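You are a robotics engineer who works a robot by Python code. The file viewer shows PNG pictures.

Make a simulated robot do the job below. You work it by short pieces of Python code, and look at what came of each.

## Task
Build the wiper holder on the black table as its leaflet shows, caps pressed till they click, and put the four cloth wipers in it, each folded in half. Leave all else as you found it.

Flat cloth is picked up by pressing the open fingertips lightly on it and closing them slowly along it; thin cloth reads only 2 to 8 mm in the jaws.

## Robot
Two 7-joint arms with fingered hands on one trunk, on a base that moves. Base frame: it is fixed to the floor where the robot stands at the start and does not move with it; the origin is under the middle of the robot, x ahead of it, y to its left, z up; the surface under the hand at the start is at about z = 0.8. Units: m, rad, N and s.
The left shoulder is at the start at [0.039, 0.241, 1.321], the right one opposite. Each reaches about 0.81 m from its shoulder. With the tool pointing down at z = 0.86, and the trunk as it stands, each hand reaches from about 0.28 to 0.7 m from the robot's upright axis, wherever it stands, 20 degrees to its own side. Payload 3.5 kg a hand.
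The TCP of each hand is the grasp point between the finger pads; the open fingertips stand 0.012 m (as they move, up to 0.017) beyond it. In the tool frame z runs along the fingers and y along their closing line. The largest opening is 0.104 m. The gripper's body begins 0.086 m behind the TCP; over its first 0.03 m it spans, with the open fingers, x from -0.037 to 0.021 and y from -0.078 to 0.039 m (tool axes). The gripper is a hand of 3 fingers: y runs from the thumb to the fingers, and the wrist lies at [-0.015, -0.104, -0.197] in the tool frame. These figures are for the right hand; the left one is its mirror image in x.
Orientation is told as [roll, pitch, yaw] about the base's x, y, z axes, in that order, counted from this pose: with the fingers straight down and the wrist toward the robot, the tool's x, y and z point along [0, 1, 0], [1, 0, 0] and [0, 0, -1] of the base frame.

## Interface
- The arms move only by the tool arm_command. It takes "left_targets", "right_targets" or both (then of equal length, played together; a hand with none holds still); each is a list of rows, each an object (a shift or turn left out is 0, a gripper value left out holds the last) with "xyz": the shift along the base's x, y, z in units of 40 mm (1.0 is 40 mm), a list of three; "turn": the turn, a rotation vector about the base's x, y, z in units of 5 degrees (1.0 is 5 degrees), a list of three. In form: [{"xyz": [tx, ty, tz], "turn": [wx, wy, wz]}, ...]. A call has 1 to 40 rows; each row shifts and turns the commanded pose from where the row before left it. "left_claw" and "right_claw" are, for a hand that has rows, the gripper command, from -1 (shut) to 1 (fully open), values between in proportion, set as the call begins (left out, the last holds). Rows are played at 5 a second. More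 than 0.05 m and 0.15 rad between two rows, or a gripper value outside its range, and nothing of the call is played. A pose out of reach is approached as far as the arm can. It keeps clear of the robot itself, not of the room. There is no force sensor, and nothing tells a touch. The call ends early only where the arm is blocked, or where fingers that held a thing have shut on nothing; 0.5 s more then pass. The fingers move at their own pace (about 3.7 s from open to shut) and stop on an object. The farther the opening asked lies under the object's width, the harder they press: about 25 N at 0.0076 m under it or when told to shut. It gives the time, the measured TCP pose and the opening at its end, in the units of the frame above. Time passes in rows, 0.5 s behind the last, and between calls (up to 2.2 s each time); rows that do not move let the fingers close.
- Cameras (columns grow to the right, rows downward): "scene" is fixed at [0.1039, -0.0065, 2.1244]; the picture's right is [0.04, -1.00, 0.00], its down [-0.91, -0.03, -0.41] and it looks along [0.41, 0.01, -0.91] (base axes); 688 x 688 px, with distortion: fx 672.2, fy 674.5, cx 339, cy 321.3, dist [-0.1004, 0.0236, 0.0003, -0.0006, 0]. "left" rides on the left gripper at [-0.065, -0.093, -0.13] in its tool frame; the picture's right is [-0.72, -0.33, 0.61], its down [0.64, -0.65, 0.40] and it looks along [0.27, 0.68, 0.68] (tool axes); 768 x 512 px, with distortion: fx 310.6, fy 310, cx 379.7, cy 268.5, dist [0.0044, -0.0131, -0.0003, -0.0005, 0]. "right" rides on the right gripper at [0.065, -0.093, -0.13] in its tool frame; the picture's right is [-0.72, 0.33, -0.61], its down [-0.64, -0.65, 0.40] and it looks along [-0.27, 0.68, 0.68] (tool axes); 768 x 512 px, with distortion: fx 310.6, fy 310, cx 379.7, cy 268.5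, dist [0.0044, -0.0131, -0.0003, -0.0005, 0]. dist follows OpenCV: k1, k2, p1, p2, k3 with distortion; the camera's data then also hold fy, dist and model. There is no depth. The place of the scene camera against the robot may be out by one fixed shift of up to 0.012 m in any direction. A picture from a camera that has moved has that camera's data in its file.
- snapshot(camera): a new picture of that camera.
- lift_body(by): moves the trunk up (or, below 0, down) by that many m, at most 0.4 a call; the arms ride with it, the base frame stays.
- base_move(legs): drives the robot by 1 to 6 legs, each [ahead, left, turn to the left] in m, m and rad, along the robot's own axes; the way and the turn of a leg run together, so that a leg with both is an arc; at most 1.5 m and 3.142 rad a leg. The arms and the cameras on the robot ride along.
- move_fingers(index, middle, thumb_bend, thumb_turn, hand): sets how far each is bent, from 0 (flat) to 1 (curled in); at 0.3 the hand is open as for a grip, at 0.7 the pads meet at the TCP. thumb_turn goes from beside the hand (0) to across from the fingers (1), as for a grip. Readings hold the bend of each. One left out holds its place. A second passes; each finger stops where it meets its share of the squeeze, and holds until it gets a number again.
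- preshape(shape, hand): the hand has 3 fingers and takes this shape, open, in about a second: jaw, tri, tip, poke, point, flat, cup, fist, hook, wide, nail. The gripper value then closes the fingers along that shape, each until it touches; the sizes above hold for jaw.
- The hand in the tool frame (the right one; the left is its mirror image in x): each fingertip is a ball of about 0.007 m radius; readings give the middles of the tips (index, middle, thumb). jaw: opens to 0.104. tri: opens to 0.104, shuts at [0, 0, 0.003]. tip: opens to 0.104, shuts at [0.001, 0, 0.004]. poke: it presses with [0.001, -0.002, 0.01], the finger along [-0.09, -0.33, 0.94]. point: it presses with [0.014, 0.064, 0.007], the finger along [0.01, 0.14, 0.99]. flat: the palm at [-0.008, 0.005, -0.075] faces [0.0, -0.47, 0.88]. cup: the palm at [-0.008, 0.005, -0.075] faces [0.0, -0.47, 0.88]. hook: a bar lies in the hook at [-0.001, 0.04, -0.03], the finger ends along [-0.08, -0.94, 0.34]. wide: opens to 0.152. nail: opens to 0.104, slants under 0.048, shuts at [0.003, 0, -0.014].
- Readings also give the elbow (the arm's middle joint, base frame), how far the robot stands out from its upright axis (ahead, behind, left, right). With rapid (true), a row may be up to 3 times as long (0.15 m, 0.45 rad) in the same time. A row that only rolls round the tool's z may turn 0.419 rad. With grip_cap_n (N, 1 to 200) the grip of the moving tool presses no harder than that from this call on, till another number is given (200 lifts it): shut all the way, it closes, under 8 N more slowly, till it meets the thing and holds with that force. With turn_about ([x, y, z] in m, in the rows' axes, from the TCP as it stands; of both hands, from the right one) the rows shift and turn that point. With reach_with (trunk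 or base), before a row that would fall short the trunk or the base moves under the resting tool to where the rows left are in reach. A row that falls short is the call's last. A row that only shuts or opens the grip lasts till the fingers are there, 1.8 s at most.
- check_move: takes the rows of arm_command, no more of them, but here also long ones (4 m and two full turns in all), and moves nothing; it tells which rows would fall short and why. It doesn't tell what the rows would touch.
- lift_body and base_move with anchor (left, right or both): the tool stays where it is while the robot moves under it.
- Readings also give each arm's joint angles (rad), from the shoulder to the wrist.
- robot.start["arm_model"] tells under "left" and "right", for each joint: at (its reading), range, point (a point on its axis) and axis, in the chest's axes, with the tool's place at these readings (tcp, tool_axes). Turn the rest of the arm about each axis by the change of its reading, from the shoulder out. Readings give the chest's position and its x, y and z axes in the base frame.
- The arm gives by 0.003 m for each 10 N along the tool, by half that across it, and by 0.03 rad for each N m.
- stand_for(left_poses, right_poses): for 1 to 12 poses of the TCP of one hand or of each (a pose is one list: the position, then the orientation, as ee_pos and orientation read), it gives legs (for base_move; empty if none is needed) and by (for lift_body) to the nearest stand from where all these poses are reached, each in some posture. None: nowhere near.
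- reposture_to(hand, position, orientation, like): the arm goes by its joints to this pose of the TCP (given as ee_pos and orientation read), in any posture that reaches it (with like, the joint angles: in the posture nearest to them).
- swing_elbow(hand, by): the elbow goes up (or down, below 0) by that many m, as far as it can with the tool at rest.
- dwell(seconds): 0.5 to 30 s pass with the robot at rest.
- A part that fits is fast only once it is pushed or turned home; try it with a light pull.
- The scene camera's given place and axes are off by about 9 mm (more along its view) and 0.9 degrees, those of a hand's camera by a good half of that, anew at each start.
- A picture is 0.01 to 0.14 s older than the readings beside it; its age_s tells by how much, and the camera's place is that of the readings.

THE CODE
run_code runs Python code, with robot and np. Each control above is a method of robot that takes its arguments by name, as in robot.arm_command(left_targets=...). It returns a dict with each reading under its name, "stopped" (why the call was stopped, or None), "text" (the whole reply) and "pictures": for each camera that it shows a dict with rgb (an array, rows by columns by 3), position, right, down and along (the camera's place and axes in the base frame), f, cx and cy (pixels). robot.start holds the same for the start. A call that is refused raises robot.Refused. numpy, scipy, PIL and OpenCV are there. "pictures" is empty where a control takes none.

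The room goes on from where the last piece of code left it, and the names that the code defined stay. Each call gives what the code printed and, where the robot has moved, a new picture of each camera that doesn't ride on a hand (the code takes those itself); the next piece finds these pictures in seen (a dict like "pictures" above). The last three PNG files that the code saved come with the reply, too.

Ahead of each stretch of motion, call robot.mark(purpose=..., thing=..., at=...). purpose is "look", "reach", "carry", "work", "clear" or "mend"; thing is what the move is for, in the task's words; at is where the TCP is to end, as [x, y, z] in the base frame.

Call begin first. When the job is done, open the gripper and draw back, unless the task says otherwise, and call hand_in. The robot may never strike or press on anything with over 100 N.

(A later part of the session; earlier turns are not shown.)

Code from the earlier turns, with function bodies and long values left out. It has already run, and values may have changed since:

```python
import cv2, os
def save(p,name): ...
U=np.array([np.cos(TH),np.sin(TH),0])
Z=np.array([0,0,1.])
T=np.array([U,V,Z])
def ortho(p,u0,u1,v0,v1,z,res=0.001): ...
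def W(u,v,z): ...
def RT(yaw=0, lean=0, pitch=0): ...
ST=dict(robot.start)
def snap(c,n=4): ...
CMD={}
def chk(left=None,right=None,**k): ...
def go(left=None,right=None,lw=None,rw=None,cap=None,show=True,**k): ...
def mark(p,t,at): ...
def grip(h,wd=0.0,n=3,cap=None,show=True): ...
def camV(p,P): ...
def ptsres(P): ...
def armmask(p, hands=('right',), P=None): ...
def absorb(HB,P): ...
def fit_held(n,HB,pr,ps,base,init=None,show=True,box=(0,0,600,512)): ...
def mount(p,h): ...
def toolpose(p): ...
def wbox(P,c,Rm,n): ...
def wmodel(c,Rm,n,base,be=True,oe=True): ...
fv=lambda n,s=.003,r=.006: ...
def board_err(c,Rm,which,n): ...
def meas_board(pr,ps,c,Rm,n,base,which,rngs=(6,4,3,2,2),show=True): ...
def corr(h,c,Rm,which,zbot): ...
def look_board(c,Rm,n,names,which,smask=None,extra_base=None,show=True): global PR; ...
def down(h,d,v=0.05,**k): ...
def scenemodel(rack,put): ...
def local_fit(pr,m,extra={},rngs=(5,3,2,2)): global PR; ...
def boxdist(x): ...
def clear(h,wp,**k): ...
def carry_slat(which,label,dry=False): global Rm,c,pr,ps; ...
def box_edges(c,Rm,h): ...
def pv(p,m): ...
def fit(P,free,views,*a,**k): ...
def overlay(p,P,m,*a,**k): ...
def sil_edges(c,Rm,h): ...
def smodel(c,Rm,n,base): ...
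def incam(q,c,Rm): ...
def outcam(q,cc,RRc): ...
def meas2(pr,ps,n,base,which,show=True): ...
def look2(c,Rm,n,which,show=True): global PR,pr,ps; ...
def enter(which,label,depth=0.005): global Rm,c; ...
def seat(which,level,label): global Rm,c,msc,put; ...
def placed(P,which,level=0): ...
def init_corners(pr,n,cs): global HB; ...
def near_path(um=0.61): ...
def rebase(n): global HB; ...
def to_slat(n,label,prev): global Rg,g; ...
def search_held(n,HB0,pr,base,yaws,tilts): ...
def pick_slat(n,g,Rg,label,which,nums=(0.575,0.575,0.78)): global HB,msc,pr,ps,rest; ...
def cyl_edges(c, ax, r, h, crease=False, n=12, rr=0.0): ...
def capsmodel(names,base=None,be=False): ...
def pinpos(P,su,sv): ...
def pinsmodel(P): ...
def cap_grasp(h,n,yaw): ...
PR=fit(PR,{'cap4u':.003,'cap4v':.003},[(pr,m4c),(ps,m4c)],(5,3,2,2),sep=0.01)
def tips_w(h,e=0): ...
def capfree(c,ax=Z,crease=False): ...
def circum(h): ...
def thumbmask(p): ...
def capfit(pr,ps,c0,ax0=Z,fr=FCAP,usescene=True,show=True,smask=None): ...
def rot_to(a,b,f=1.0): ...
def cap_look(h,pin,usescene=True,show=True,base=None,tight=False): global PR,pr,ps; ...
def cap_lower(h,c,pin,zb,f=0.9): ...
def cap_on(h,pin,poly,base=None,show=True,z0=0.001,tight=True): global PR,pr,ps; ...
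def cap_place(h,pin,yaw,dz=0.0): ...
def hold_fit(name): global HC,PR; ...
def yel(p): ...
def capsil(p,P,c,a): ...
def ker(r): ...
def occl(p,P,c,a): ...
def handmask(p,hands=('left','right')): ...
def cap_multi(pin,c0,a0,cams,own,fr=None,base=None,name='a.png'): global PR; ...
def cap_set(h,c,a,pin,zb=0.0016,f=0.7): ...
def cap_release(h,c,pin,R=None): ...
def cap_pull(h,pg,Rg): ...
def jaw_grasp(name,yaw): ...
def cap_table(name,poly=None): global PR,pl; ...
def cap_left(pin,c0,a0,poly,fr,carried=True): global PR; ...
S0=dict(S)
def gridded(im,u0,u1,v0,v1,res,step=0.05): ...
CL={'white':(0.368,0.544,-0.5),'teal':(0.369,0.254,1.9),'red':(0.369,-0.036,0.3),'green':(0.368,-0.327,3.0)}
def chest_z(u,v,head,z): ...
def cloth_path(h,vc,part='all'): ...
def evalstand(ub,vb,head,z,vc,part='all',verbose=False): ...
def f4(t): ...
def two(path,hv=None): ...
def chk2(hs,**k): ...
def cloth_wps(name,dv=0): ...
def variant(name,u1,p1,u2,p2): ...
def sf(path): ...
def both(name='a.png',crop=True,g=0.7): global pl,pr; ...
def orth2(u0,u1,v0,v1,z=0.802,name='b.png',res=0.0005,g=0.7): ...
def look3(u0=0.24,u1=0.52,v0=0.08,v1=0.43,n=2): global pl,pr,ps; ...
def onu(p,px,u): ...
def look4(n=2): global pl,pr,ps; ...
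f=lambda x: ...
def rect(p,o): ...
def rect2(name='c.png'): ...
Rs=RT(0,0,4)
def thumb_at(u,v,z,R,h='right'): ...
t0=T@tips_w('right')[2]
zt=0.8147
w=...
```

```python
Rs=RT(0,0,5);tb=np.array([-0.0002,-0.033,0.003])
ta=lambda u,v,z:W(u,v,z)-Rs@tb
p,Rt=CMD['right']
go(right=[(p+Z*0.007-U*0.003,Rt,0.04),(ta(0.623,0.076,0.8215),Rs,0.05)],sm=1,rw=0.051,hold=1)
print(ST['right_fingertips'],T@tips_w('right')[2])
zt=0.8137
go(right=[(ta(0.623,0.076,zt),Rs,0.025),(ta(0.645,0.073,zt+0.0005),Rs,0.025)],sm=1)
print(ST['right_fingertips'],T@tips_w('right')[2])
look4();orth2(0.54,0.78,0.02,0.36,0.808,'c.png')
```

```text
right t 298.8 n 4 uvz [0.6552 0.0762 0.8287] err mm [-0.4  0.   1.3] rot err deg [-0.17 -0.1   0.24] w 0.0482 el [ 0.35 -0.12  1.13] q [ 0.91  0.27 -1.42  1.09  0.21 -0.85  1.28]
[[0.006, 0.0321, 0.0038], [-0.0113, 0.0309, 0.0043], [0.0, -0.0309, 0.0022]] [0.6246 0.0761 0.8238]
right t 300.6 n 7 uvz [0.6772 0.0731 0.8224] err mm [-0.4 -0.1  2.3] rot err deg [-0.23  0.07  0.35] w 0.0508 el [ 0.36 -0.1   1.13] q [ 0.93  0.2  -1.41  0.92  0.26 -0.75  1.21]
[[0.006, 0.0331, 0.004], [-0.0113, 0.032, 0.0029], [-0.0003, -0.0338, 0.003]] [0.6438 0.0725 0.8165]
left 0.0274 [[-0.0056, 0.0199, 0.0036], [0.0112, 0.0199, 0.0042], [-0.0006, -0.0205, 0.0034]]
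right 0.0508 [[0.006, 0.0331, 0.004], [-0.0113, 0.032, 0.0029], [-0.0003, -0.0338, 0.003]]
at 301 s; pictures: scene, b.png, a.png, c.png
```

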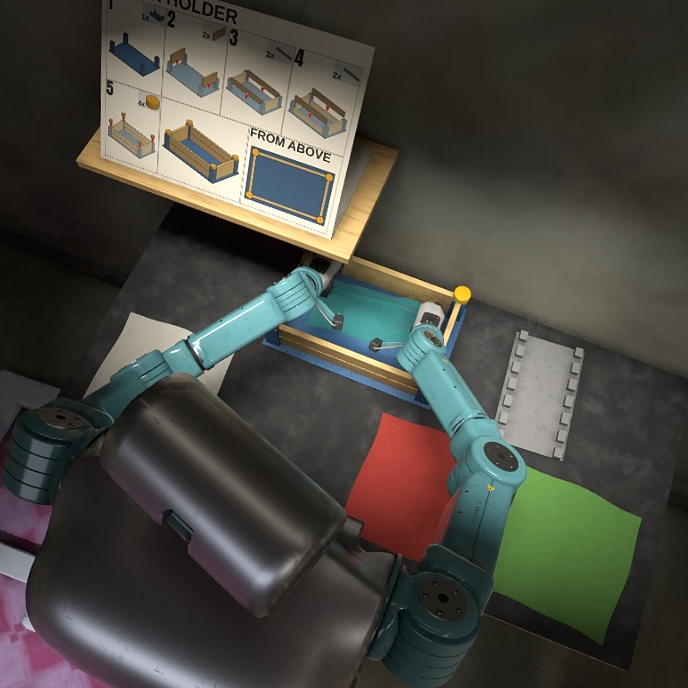

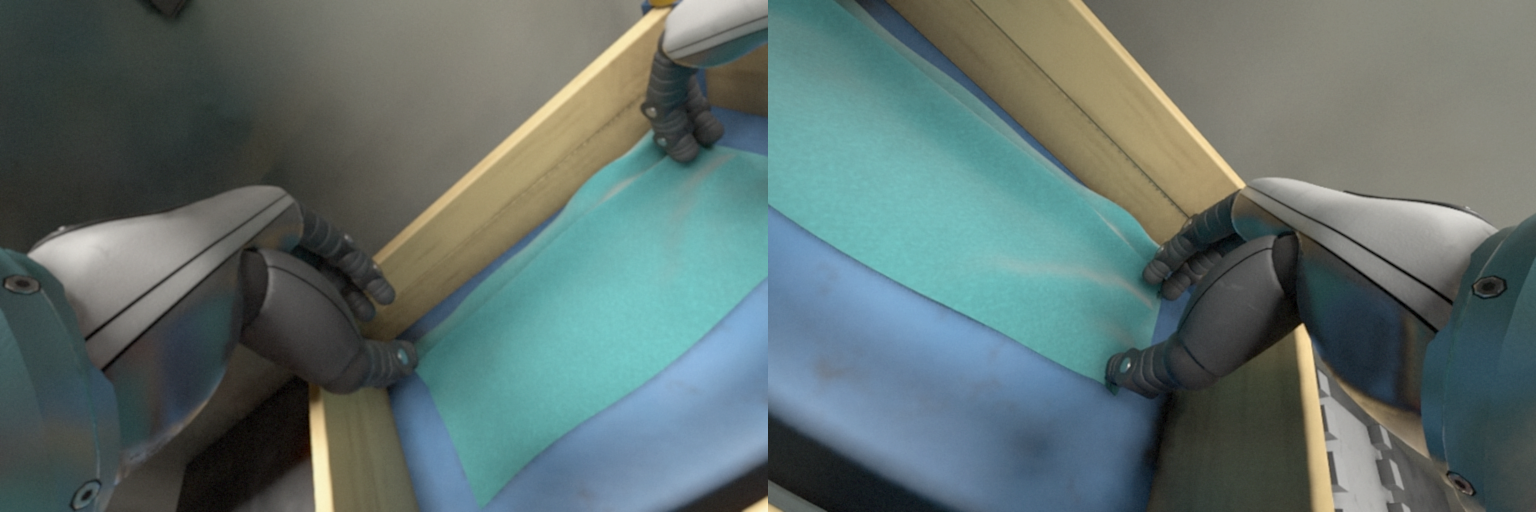

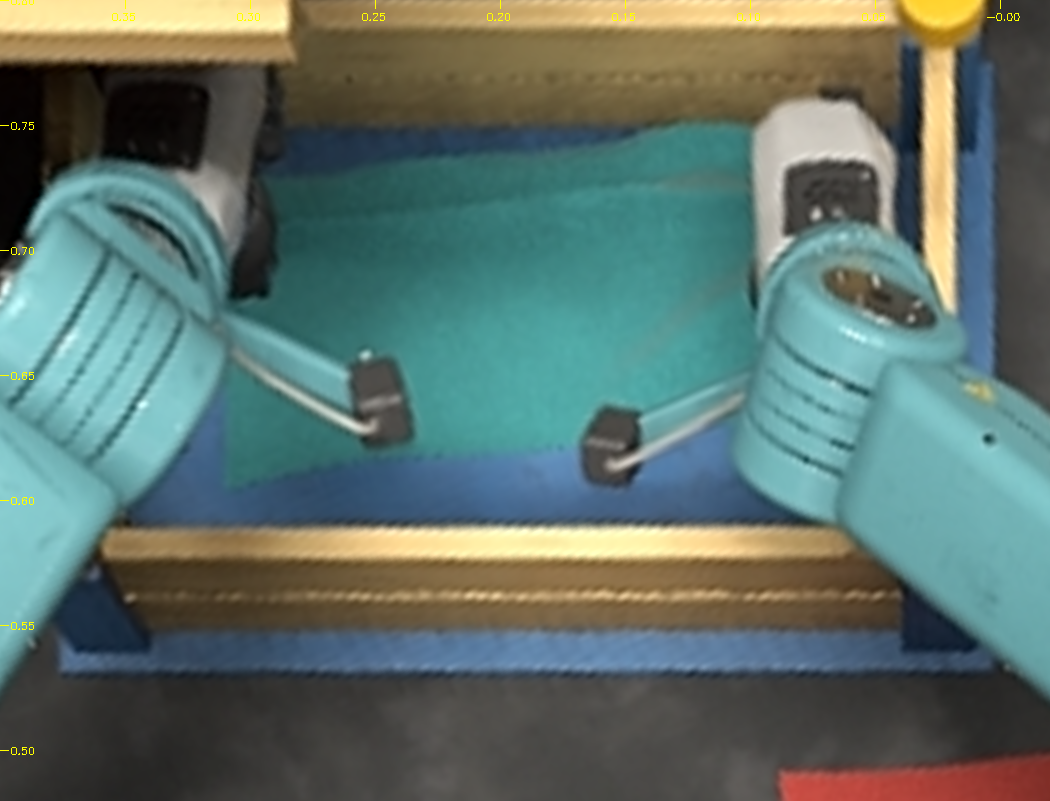

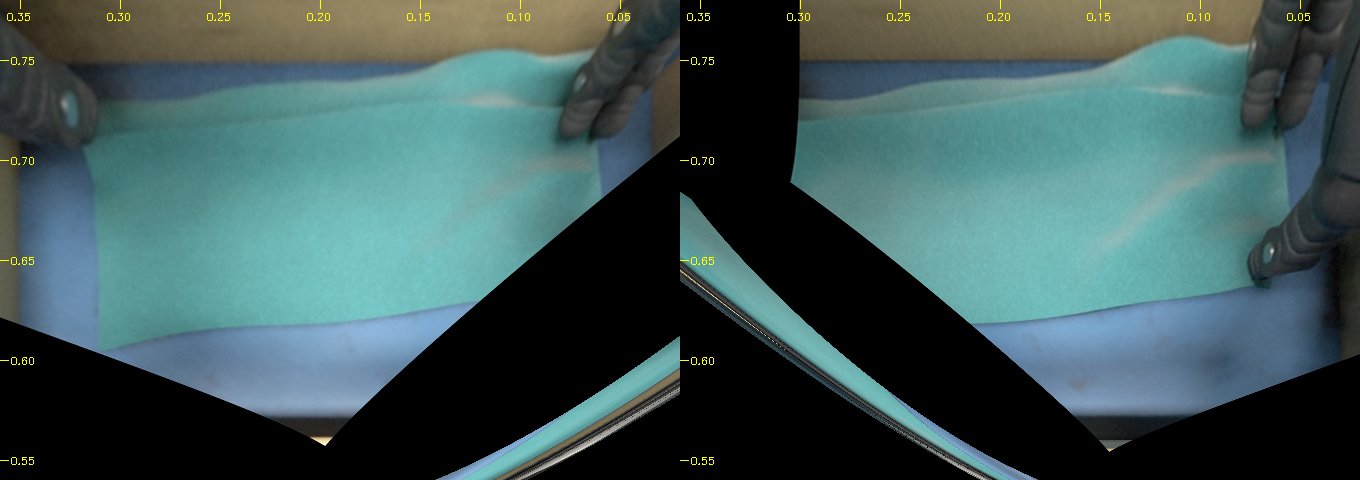

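```python
def edges_u(im,v,u0=0.215,u1=0.525):
    o=ortho(im,u0,u1,v-0.004,v+0.004,0.802,0.0005).astype(float).mean(1);us=np.arange(u1,u0,-0.0005)[:len(o)]
    s=np.log(o.max(1)+8);g=np.gradient(cv2.GaussianBlur(s[:,None],(1,7),1.5)[:,0])
    i=np.argmax(np.where(us>0.47,g,-9));j=np.argmin(np.where(us<0.27,g,9));return us[i],us[j]
ps=snap('scene',4);qs=camV(ps,PR);q0=camV(S0,PR)
for nm in('white','teal','red','green'):
    vc=CL[nm][1]
    print(nm,[(round(vc+d,3),np.round(edges_u(q0,vc+d),4).tolist(),round(np.mean(edges_u(q0,vc+d)),4)) for d in(0.09,0.045,0,-0.045,-0.09)])
print('green now',[(np.round(edges_u(qs,-0.327+d),4).tolist(),round(np.mean(edges_u(qs,-0.327+d)),4)) for d in(0.09,0.045,0,-0.045,-0.09)])
save(gridded(ortho(qs,0.18,0.60,-0.55,0.78,0.802),0.18,0.60,-0.55,0.78,0.001),'a.png')
uc,vc,rot=CL['red']
up={'left':[(W(0.62,0.27,0.93),RT(0,0,6))],'right':[(CMD['right'][0]+Z*0.03-U*0.005,RT(0,0,5),0.1),(W(0.64,0.085,0.925),RT(0,0,6))]}
def cat(*a): return {h:sum([x[h] for x in a],[]) for h in('left','right')}
for lift in([(0.385,vc,0.87,0,0),(0.43,vc+0.04,0.94,2,0),(0.48,0.12,0.97,5,0)],[(0.39,vc+0.01,0.87,0,0),(0.44,vc+0.06,0.94,0,0),(0.49,0.13,0.97,5,0)]):
    hs=cat(up,two([(0.50,0.10,0.93,2,0),(uc+0.01,vc,0.86,0,0),(uc,vc,0.81,0,0)]+lift+[(0.55,0.19,0.99,6,0),(0.59,0.19,0.96,6,0),(0.59,0.19,0.92,6,0),(0.69,0.19,0.84,14,0)]))
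    chk2(hs,v=0.23)
```

```text
white [(0.634, [0.4915, 0.243], np.float64(0.3673)), (0.589, [0.497, 0.2465], np.float64(0.3718)), (0.544, [0.501, 0.245], np.float64(0.373)), (0.499, [0.4965, 0.247], np.float64(0.3718)), (0.454, [0.494, 0.245], np.float64(0.3695))]
teal [(0.344, [0.4965, 0.2495], np.float64(0.373)), (0.299, [0.498, 0.2485], np.float64(0.3733)), (0.254, [0.501, 0.2455], np.float64(0.3733)), (0.209, [0.4955, 0.245], np.float64(0.3703)), (0.164, [0.489, 0.24], np.float64(0.3645))]
red [(0.054, [0.494, 0.2455], np.float64(0.3698)), (0.009, [0.4975, 0.2475], np.float64(0.3725)), (-0.036, [0.501, 0.246], np.float64(0.3735)), (-0.081, [0.497, 0.247], np.float64(0.372)), (-0.126, [0.4925, 0.244], np.float64(0.3683))]
green [(-0.237, [0.499, 0.252], np.float64(0.3755)), (-0.282, [0.5, 0.25], np.float64(0.375)), (-0.327, [0.5015, 0.2465], np.float64(0.374)), (-0.372, [0.496, 0.246], np.float64(0.371)), (-0.417, [0.496, 0.232], np.float64(0.364))]
green now [([0.499, 0.252], np.float64(0.3755)), ([0.5, 0.25], np.float64(0.375)), ([0.5015, 0.2465], np.float64(0.374)), ([0.496, 0.2455], np.float64(0.3708)), ([0.4885, 0.2385], np.float64(0.3635))]
28 rows; ['every row is in reach']
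27 rows; ['every row is in reach']
at 301 s; pictures: scene, a.png
```

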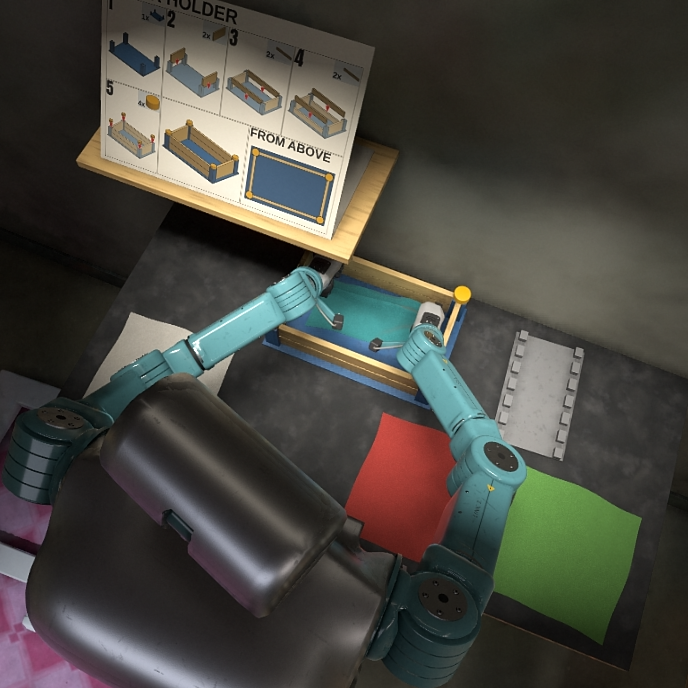

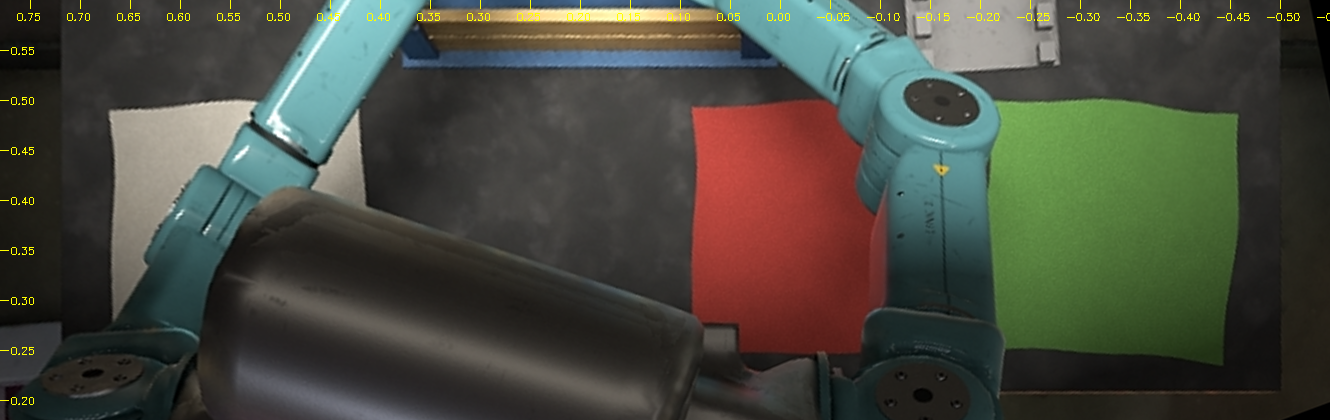

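```python
p,Rt=CMD['right']
wr=[(p+Z*0.025-U*0.003,Rt,0.08),(W(0.658,0.075,0.91),RT(0,0,5)),(W(0.625,0.065,0.945),RT(0,0,4))]
wl=[(W(0.625,0.245,0.945),RT(0,0,4))]
mark('reach','cloth wiper',W(0.369,-0.126,0.835))
go(left=wl,right=wr,v=0.15)
look4(4);orth2(0.54,0.78,0.02,0.36,0.808,'c.png')
```

```text
left t 302.8 n 8 uvz [0.6251 0.2458 0.9463] err mm [0.1 0.8 1.3] rot err deg [ 0.11 -0.01 -0.02] w 0.0274 el [0.31 0.45 1.08] q [ 0.62  0.18 -0.76  1.58  0.02 -1.35  0.78]
right t 302.8 n 8 uvz [0.6247 0.064  0.9463] err mm [-0.3 -1.   1.3] rot err deg [-0.17 -0.18  0.13] w 0.0502 el [ 0.36 -0.19  1.17] q [ 1.04  0.5  -1.4   1.64  0.38 -1.21  1.26]
left 0.0274 [[-0.0056, 0.0199, 0.0036], [0.0112, 0.0199, 0.0042], [-0.0006, -0.0205, 0.0034]]
right 0.0502 [[0.006, 0.0331, 0.004], [-0.0113, 0.032, 0.0029], [0.0004, -0.0327, 0.0029]]
at 303 s; pictures: scene, b.png, a.png, c.png
```

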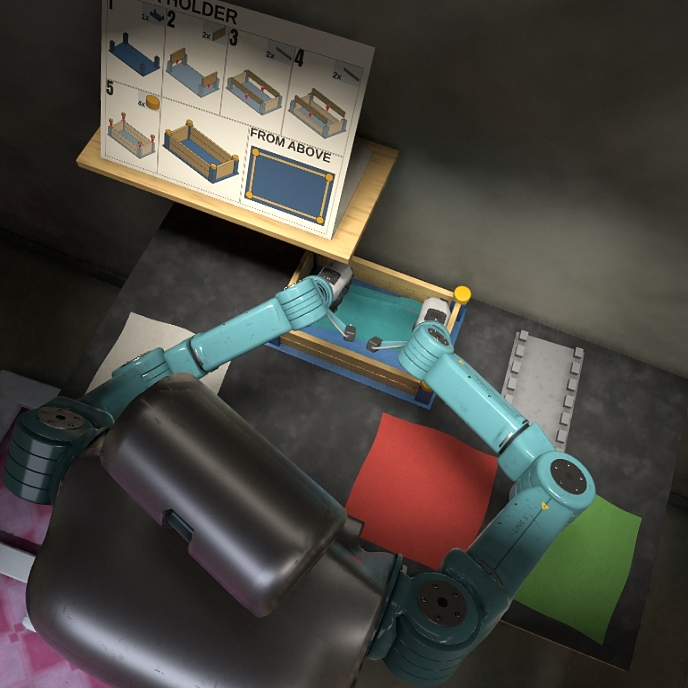

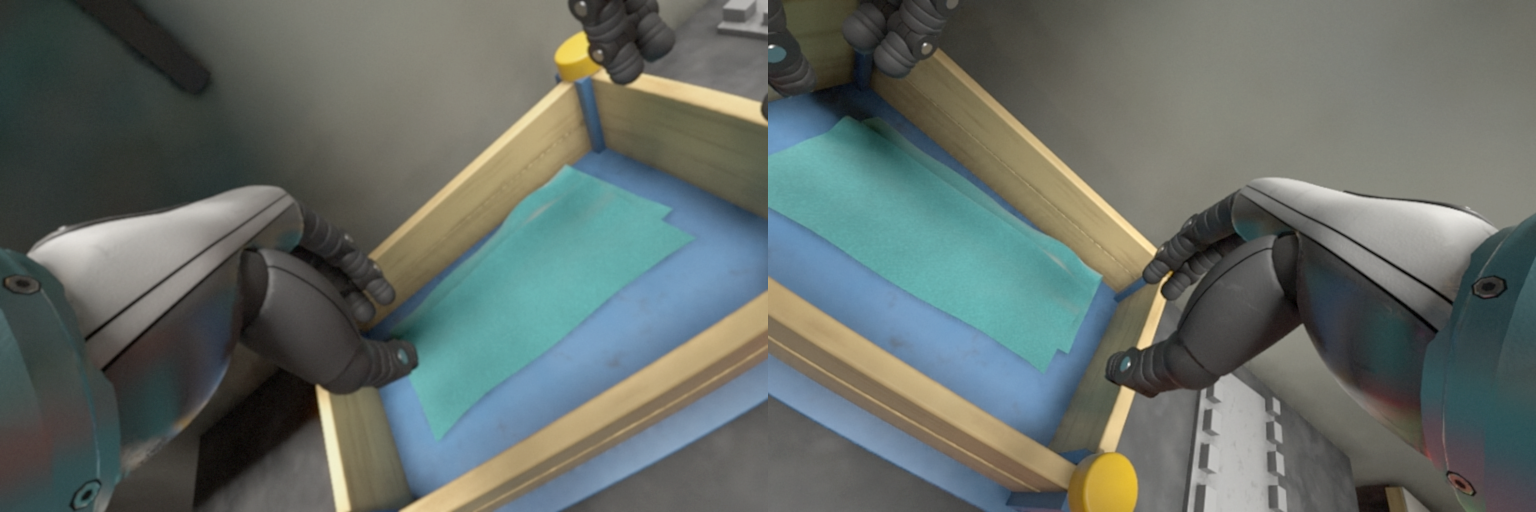

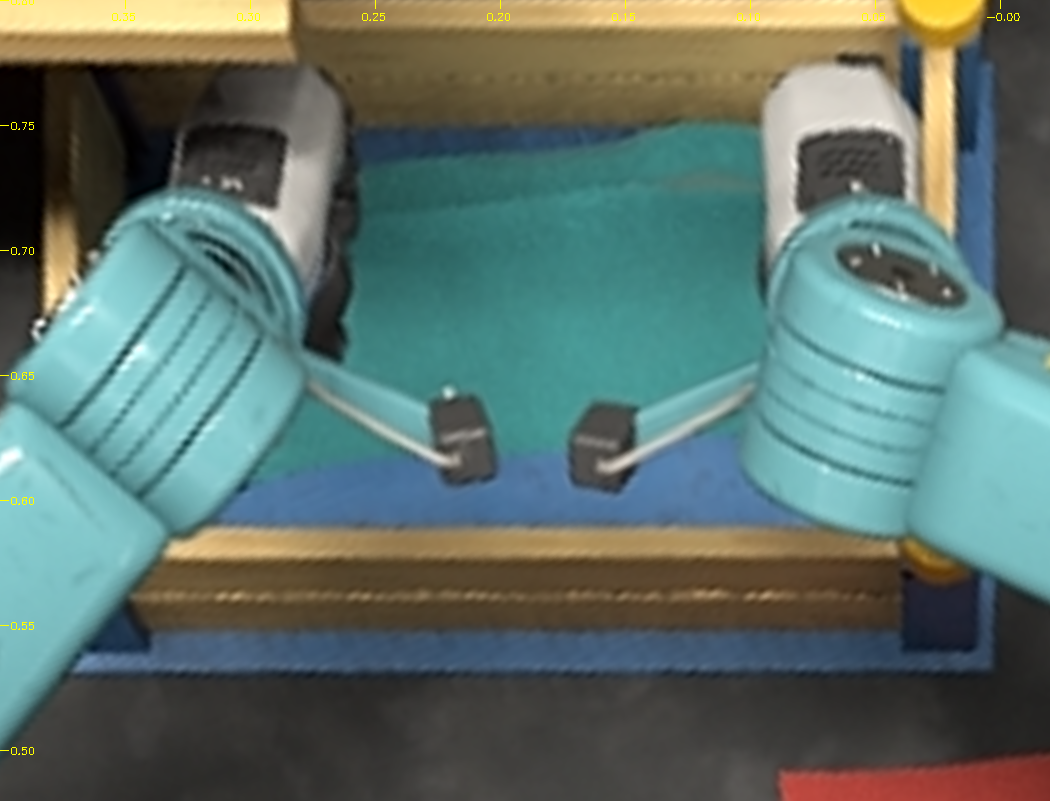

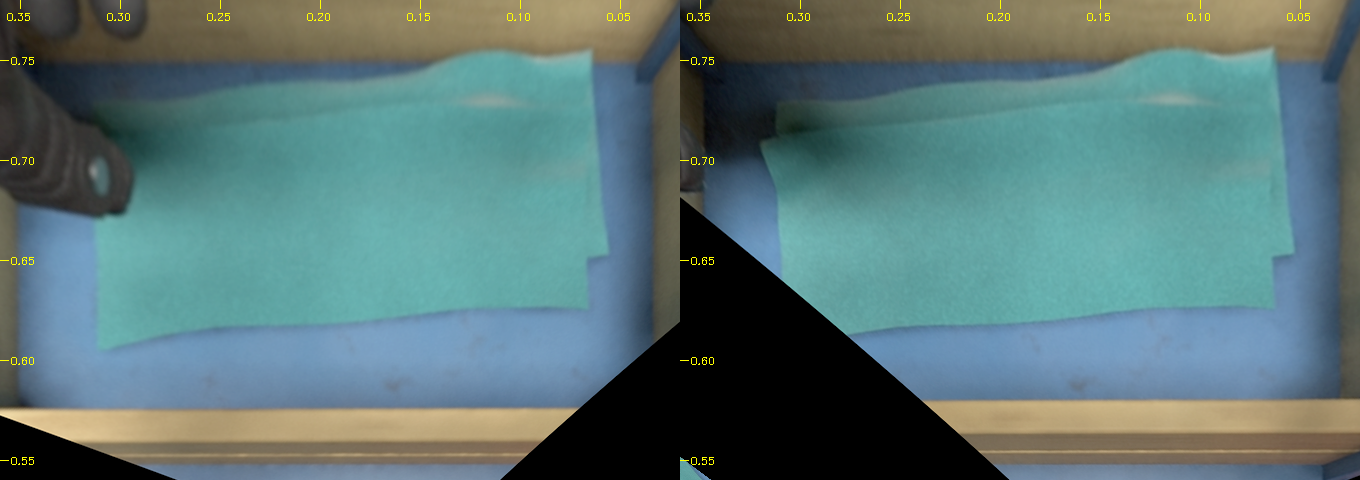

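```python
Rs=RT(0,0,7);tb=np.array([-0.0002,-0.024,0.003])
ta=lambda u,v,z:W(u,v,z)-Rs@tb
R0=RT(0,0,0)
wr=[(ta(0.655,0.095,0.88),Rs),(ta(0.664,0.095,0.828),Rs,0.08),(ta(0.664,0.095,0.8158),Rs,0.03)]
wl=[(W(0.665,0.28,0.88),R0),(W(0.668,0.283,0.845),R0,0.08)]
chk(left=wl,right=wr)
mark('mend','cloth wiper',ta(0.637,0.095,0.8158))
go(left=wl,right=wr,v=0.12,sm=2,lw=0.092,rw=0.034)
print(ST['right_fingertips'],T@tips_w('right')[2])
go(right=[(ta(0.637,0.097,0.8158),Rs,0.035),(ta(0.637,0.097,0.835),Rs,0.06)],sm=1)
look4(3);orth2(0.54,0.78,0.02,0.36,0.808,'c.png')
```

```text
10 rows; ['every row is in reach', 'left fingertips at the last pose, as now bent (base frame): [[0.741, 0.032, 0.842], [0.746, 0.048, 0.842], [0.704, 0.052, 0.843]]']
left t 305.3 n 10 uvz [0.6678 0.2833 0.8458] err mm [-0.2  0.3  0.8] rot err deg [-0.23 -0.4  -0.03] w 0.0931 el [0.32 0.43 1.09] q [ 0.67  0.13 -0.73  1.07  0.09 -0.96  0.7 ]
right t 305.3 n 10 uvz [0.6872 0.0955 0.823 ] err mm [-0.2  0.3  1.3] rot err deg [0.11 0.07 0.27] w 0.0347 el [ 0.36 -0.07  1.13] q [ 0.95  0.12 -1.45  0.82  0.22 -0.71  1.27]
[[0.0068, 0.0239, 0.0046], [-0.0112, 0.025, 0.0037], [0.0003, -0.0257, 0.003]] [0.6621 0.0957 0.8169]
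right t 306.7 n 6 uvz [0.6598 0.0968 0.8415] err mm [-0.6 -0.4  0.6] rot err deg [0.11 0.07 0.27] w 0.0323 el [ 0.36 -0.11  1.13] q [ 0.92  0.24 -1.43  1.1   0.18 -0.88  1.32]
left 0.0931 [[-0.0058, 0.0529, 0.0043], [0.0109, 0.0529, 0.0041], [0.0002, -0.0545, 0.0032]]
right 0.0323 [[0.0068, 0.0239, 0.0046], [-0.0112, 0.025, 0.0037], [0.0003, -0.0257, 0.003]]
at 307 s; pictures: scene, b.png, a.png, c.png
```

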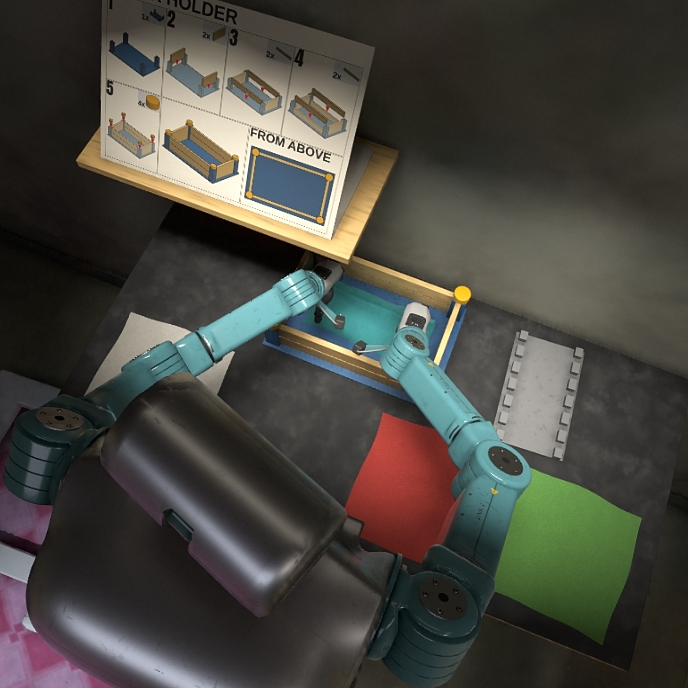

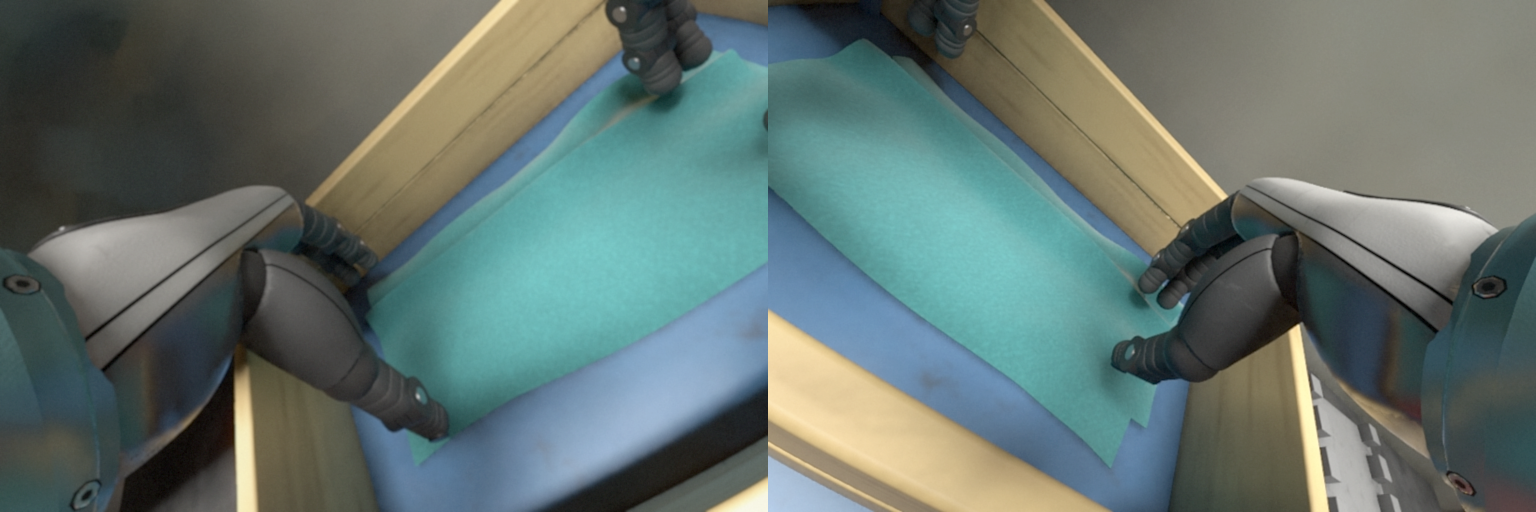

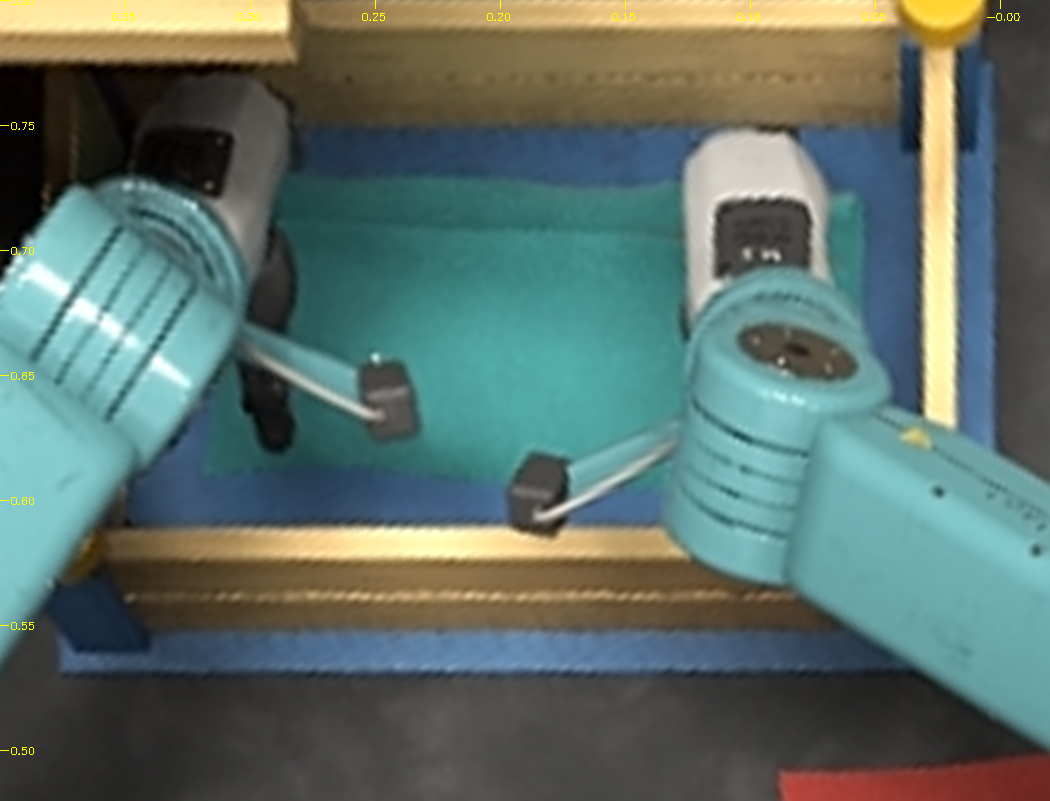

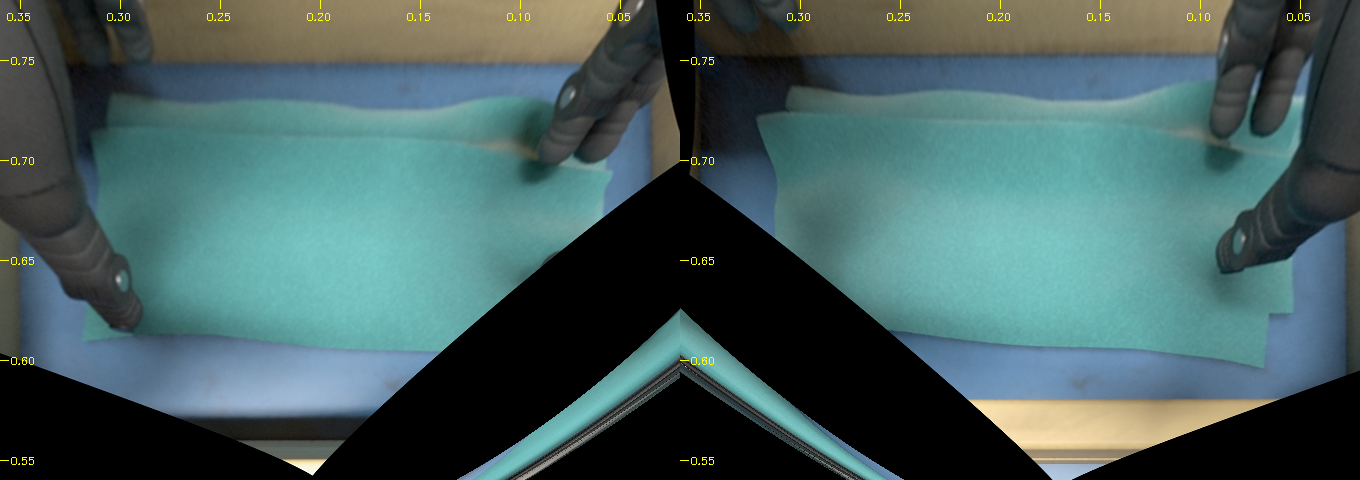

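```python
Rs=RT(0,0,1.2)
go(right=[(W(0.665,0.099,0.838),Rs,0.03),(W(0.665,0.099,0.8168),Rs,0.025)],sm=1,rw=0.099,pre=2)
print(ST['right_fingertips'],tips_w('right')@T.T)
grip('right',0.084,n=1,cap=8)
look4(2);orth2(0.54,0.78,0.02,0.36,0.808,'c.png')
```

```text
right t 309.9 n 8 uvz [0.6649 0.0996 0.8188] err mm [-0.1  0.6  2. ] rot err deg [-0.11 -0.18  0.25] w 0.0983 el [ 0.36 -0.08  1.13] q [ 0.94  0.14 -1.42  0.88  0.33 -0.8   1.18]
[[0.0065, 0.0557, 0.0031], [-0.011, 0.0574, 0.0032], [-0.0003, -0.0569, 0.0022]] [[0.7206 0.1063 0.817 ]
 [0.7224 0.0888 0.817 ]
 [0.6081 0.099  0.8152]]
right t 311.2 w 0.0858 tips [[0.0061, 0.0425, 0.0055], [-0.0111, 0.0479, 0.0031], [-0.0007, -0.0439, 0.0048]] uvz [0.665  0.0995 0.8203] None
left 0.0931 [[-0.0058, 0.0529, 0.0043], [0.0109, 0.0529, 0.0041], [0.0002, -0.0545, 0.0032]]
right 0.0858 [[0.0061, 0.0425, 0.0055], [-0.0111, 0.0479, 0.0031], [-0.0007, -0.0439, 0.0048]]
at 311 s; pictures: scene, b.png, a.png, c.png
```

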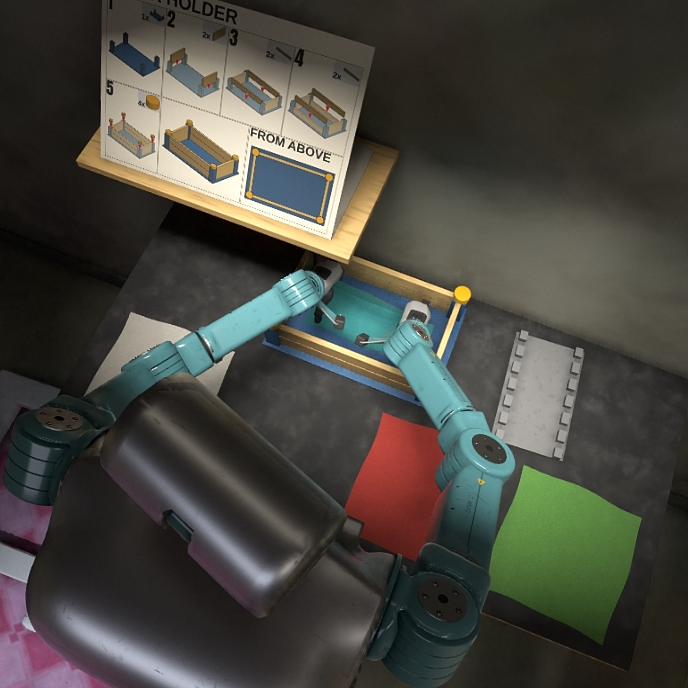

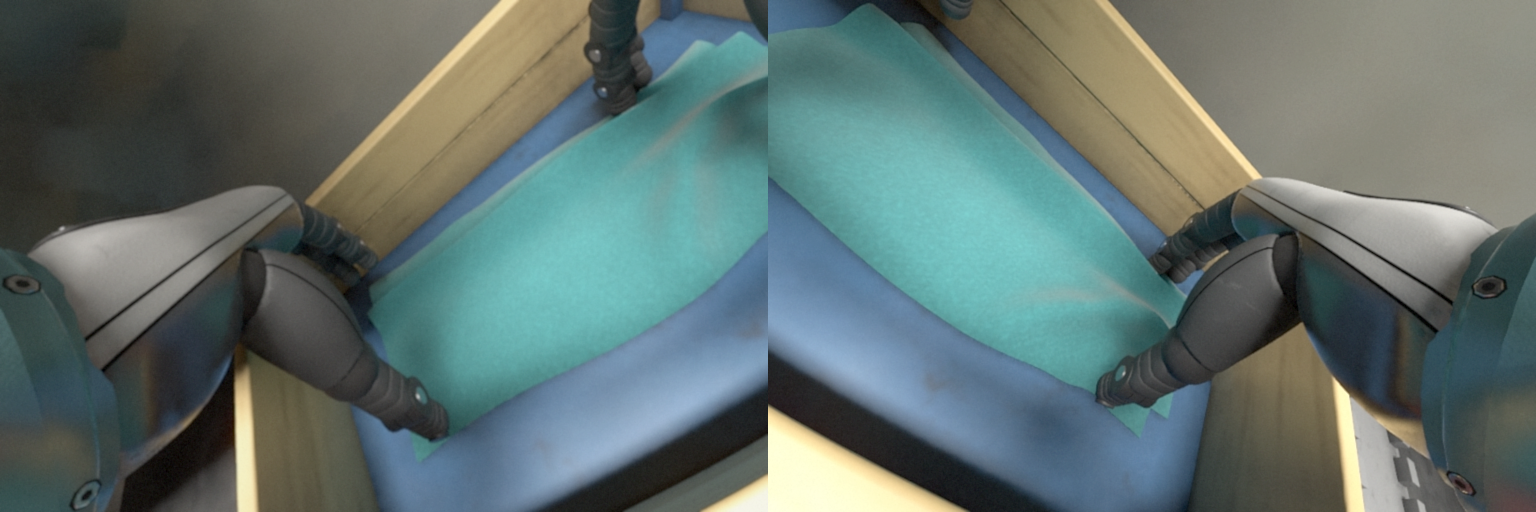

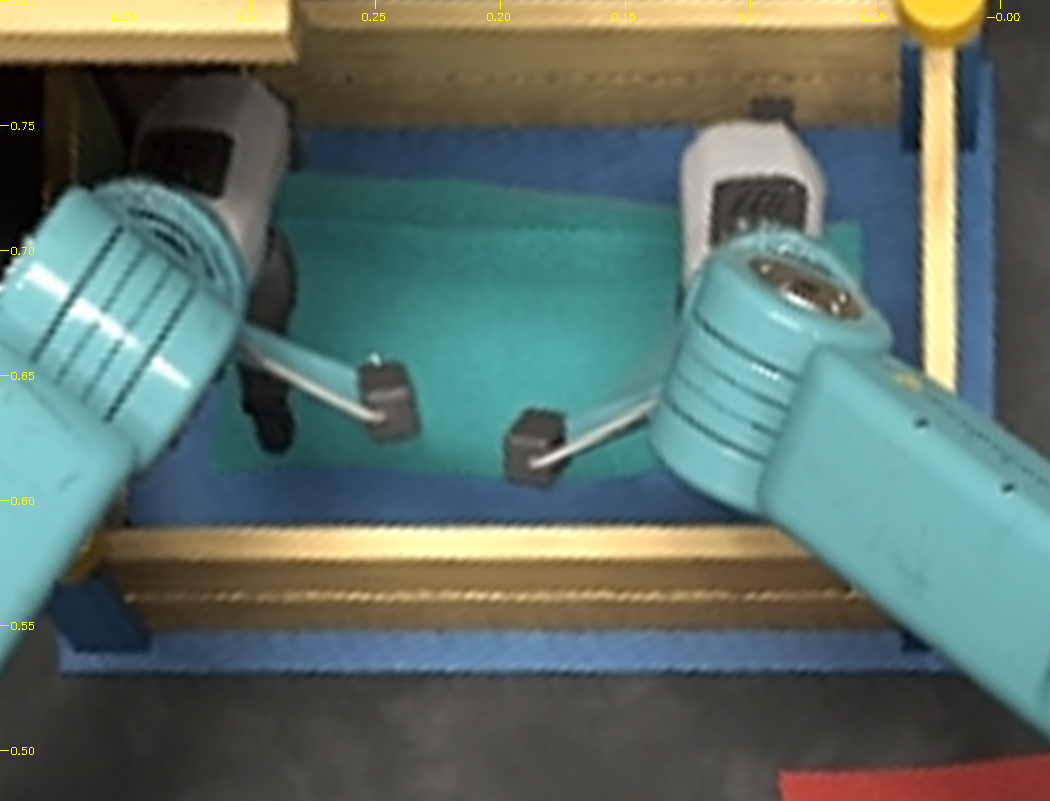

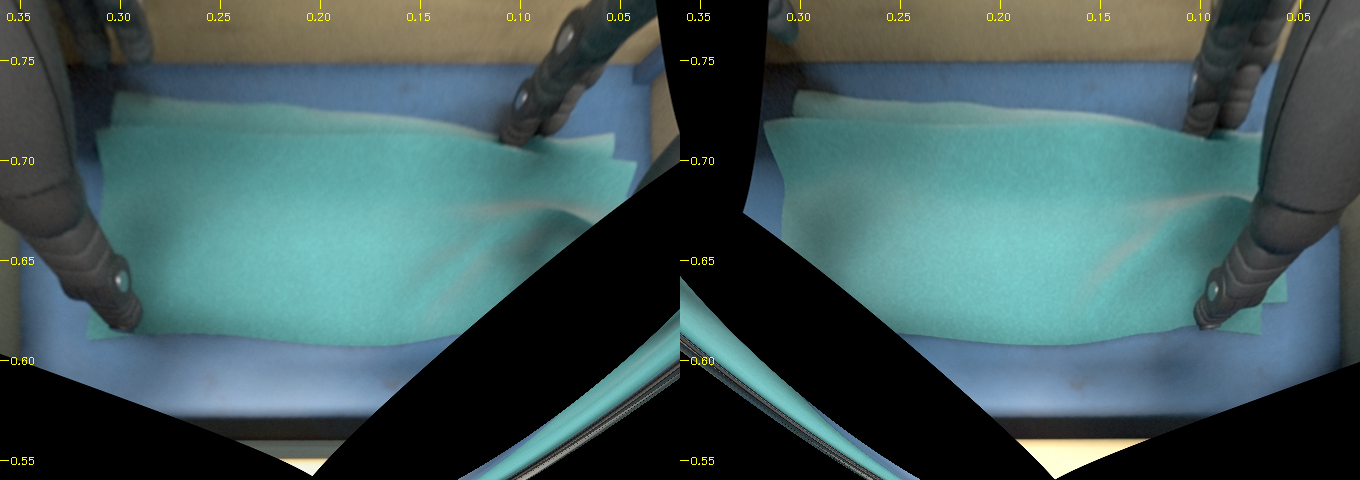

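```python
p,Rt=CMD['right']
wr=[(p+Z*0.03,Rt,0.08),(W(0.655,0.09,0.91),RT(0,0,2)),(W(0.625,0.07,0.945),RT(0,0,2))]
wl=[(W(0.655,0.275,0.91),RT(0,0,2)),(W(0.625,0.25,0.945),RT(0,0,2))]
mark('reach','cloth wiper',W(0.369,-0.126,0.835))
go(left=wl,right=wr,v=0.15)
look4(4);orth2(0.54,0.78,0.02,0.36,0.808,'c.png')
```

```text
left t 313.3 n 8 uvz [0.625  0.2504 0.9457] err mm [-0.   0.4  0.7] rot err deg [-0.   -0.12 -0.03] w 0.0931 el [0.31 0.45 1.08] q [ 0.63  0.18 -0.75  1.57  0.05 -1.37  0.76]
right t 313.3 n 8 uvz [0.6243 0.0705 0.9468] err mm [-0.7  0.5  1.8] rot err deg [0.11 0.11 0.26] w 0.0838 el [ 0.36 -0.18  1.17] q [ 1.05  0.48 -1.38  1.61  0.43 -1.22  1.23]
left 0.0931 [[-0.0058, 0.0529, 0.0043], [0.0109, 0.0529, 0.0041], [0.0002, -0.0545, 0.0032]]
right 0.0838 [[0.0061, 0.0479, 0.0041], [-0.0118, 0.0483, 0.004], [0.0001, -0.05, 0.0027]]
at 313 s; pictures: scene, b.png, a.png, c.png
```

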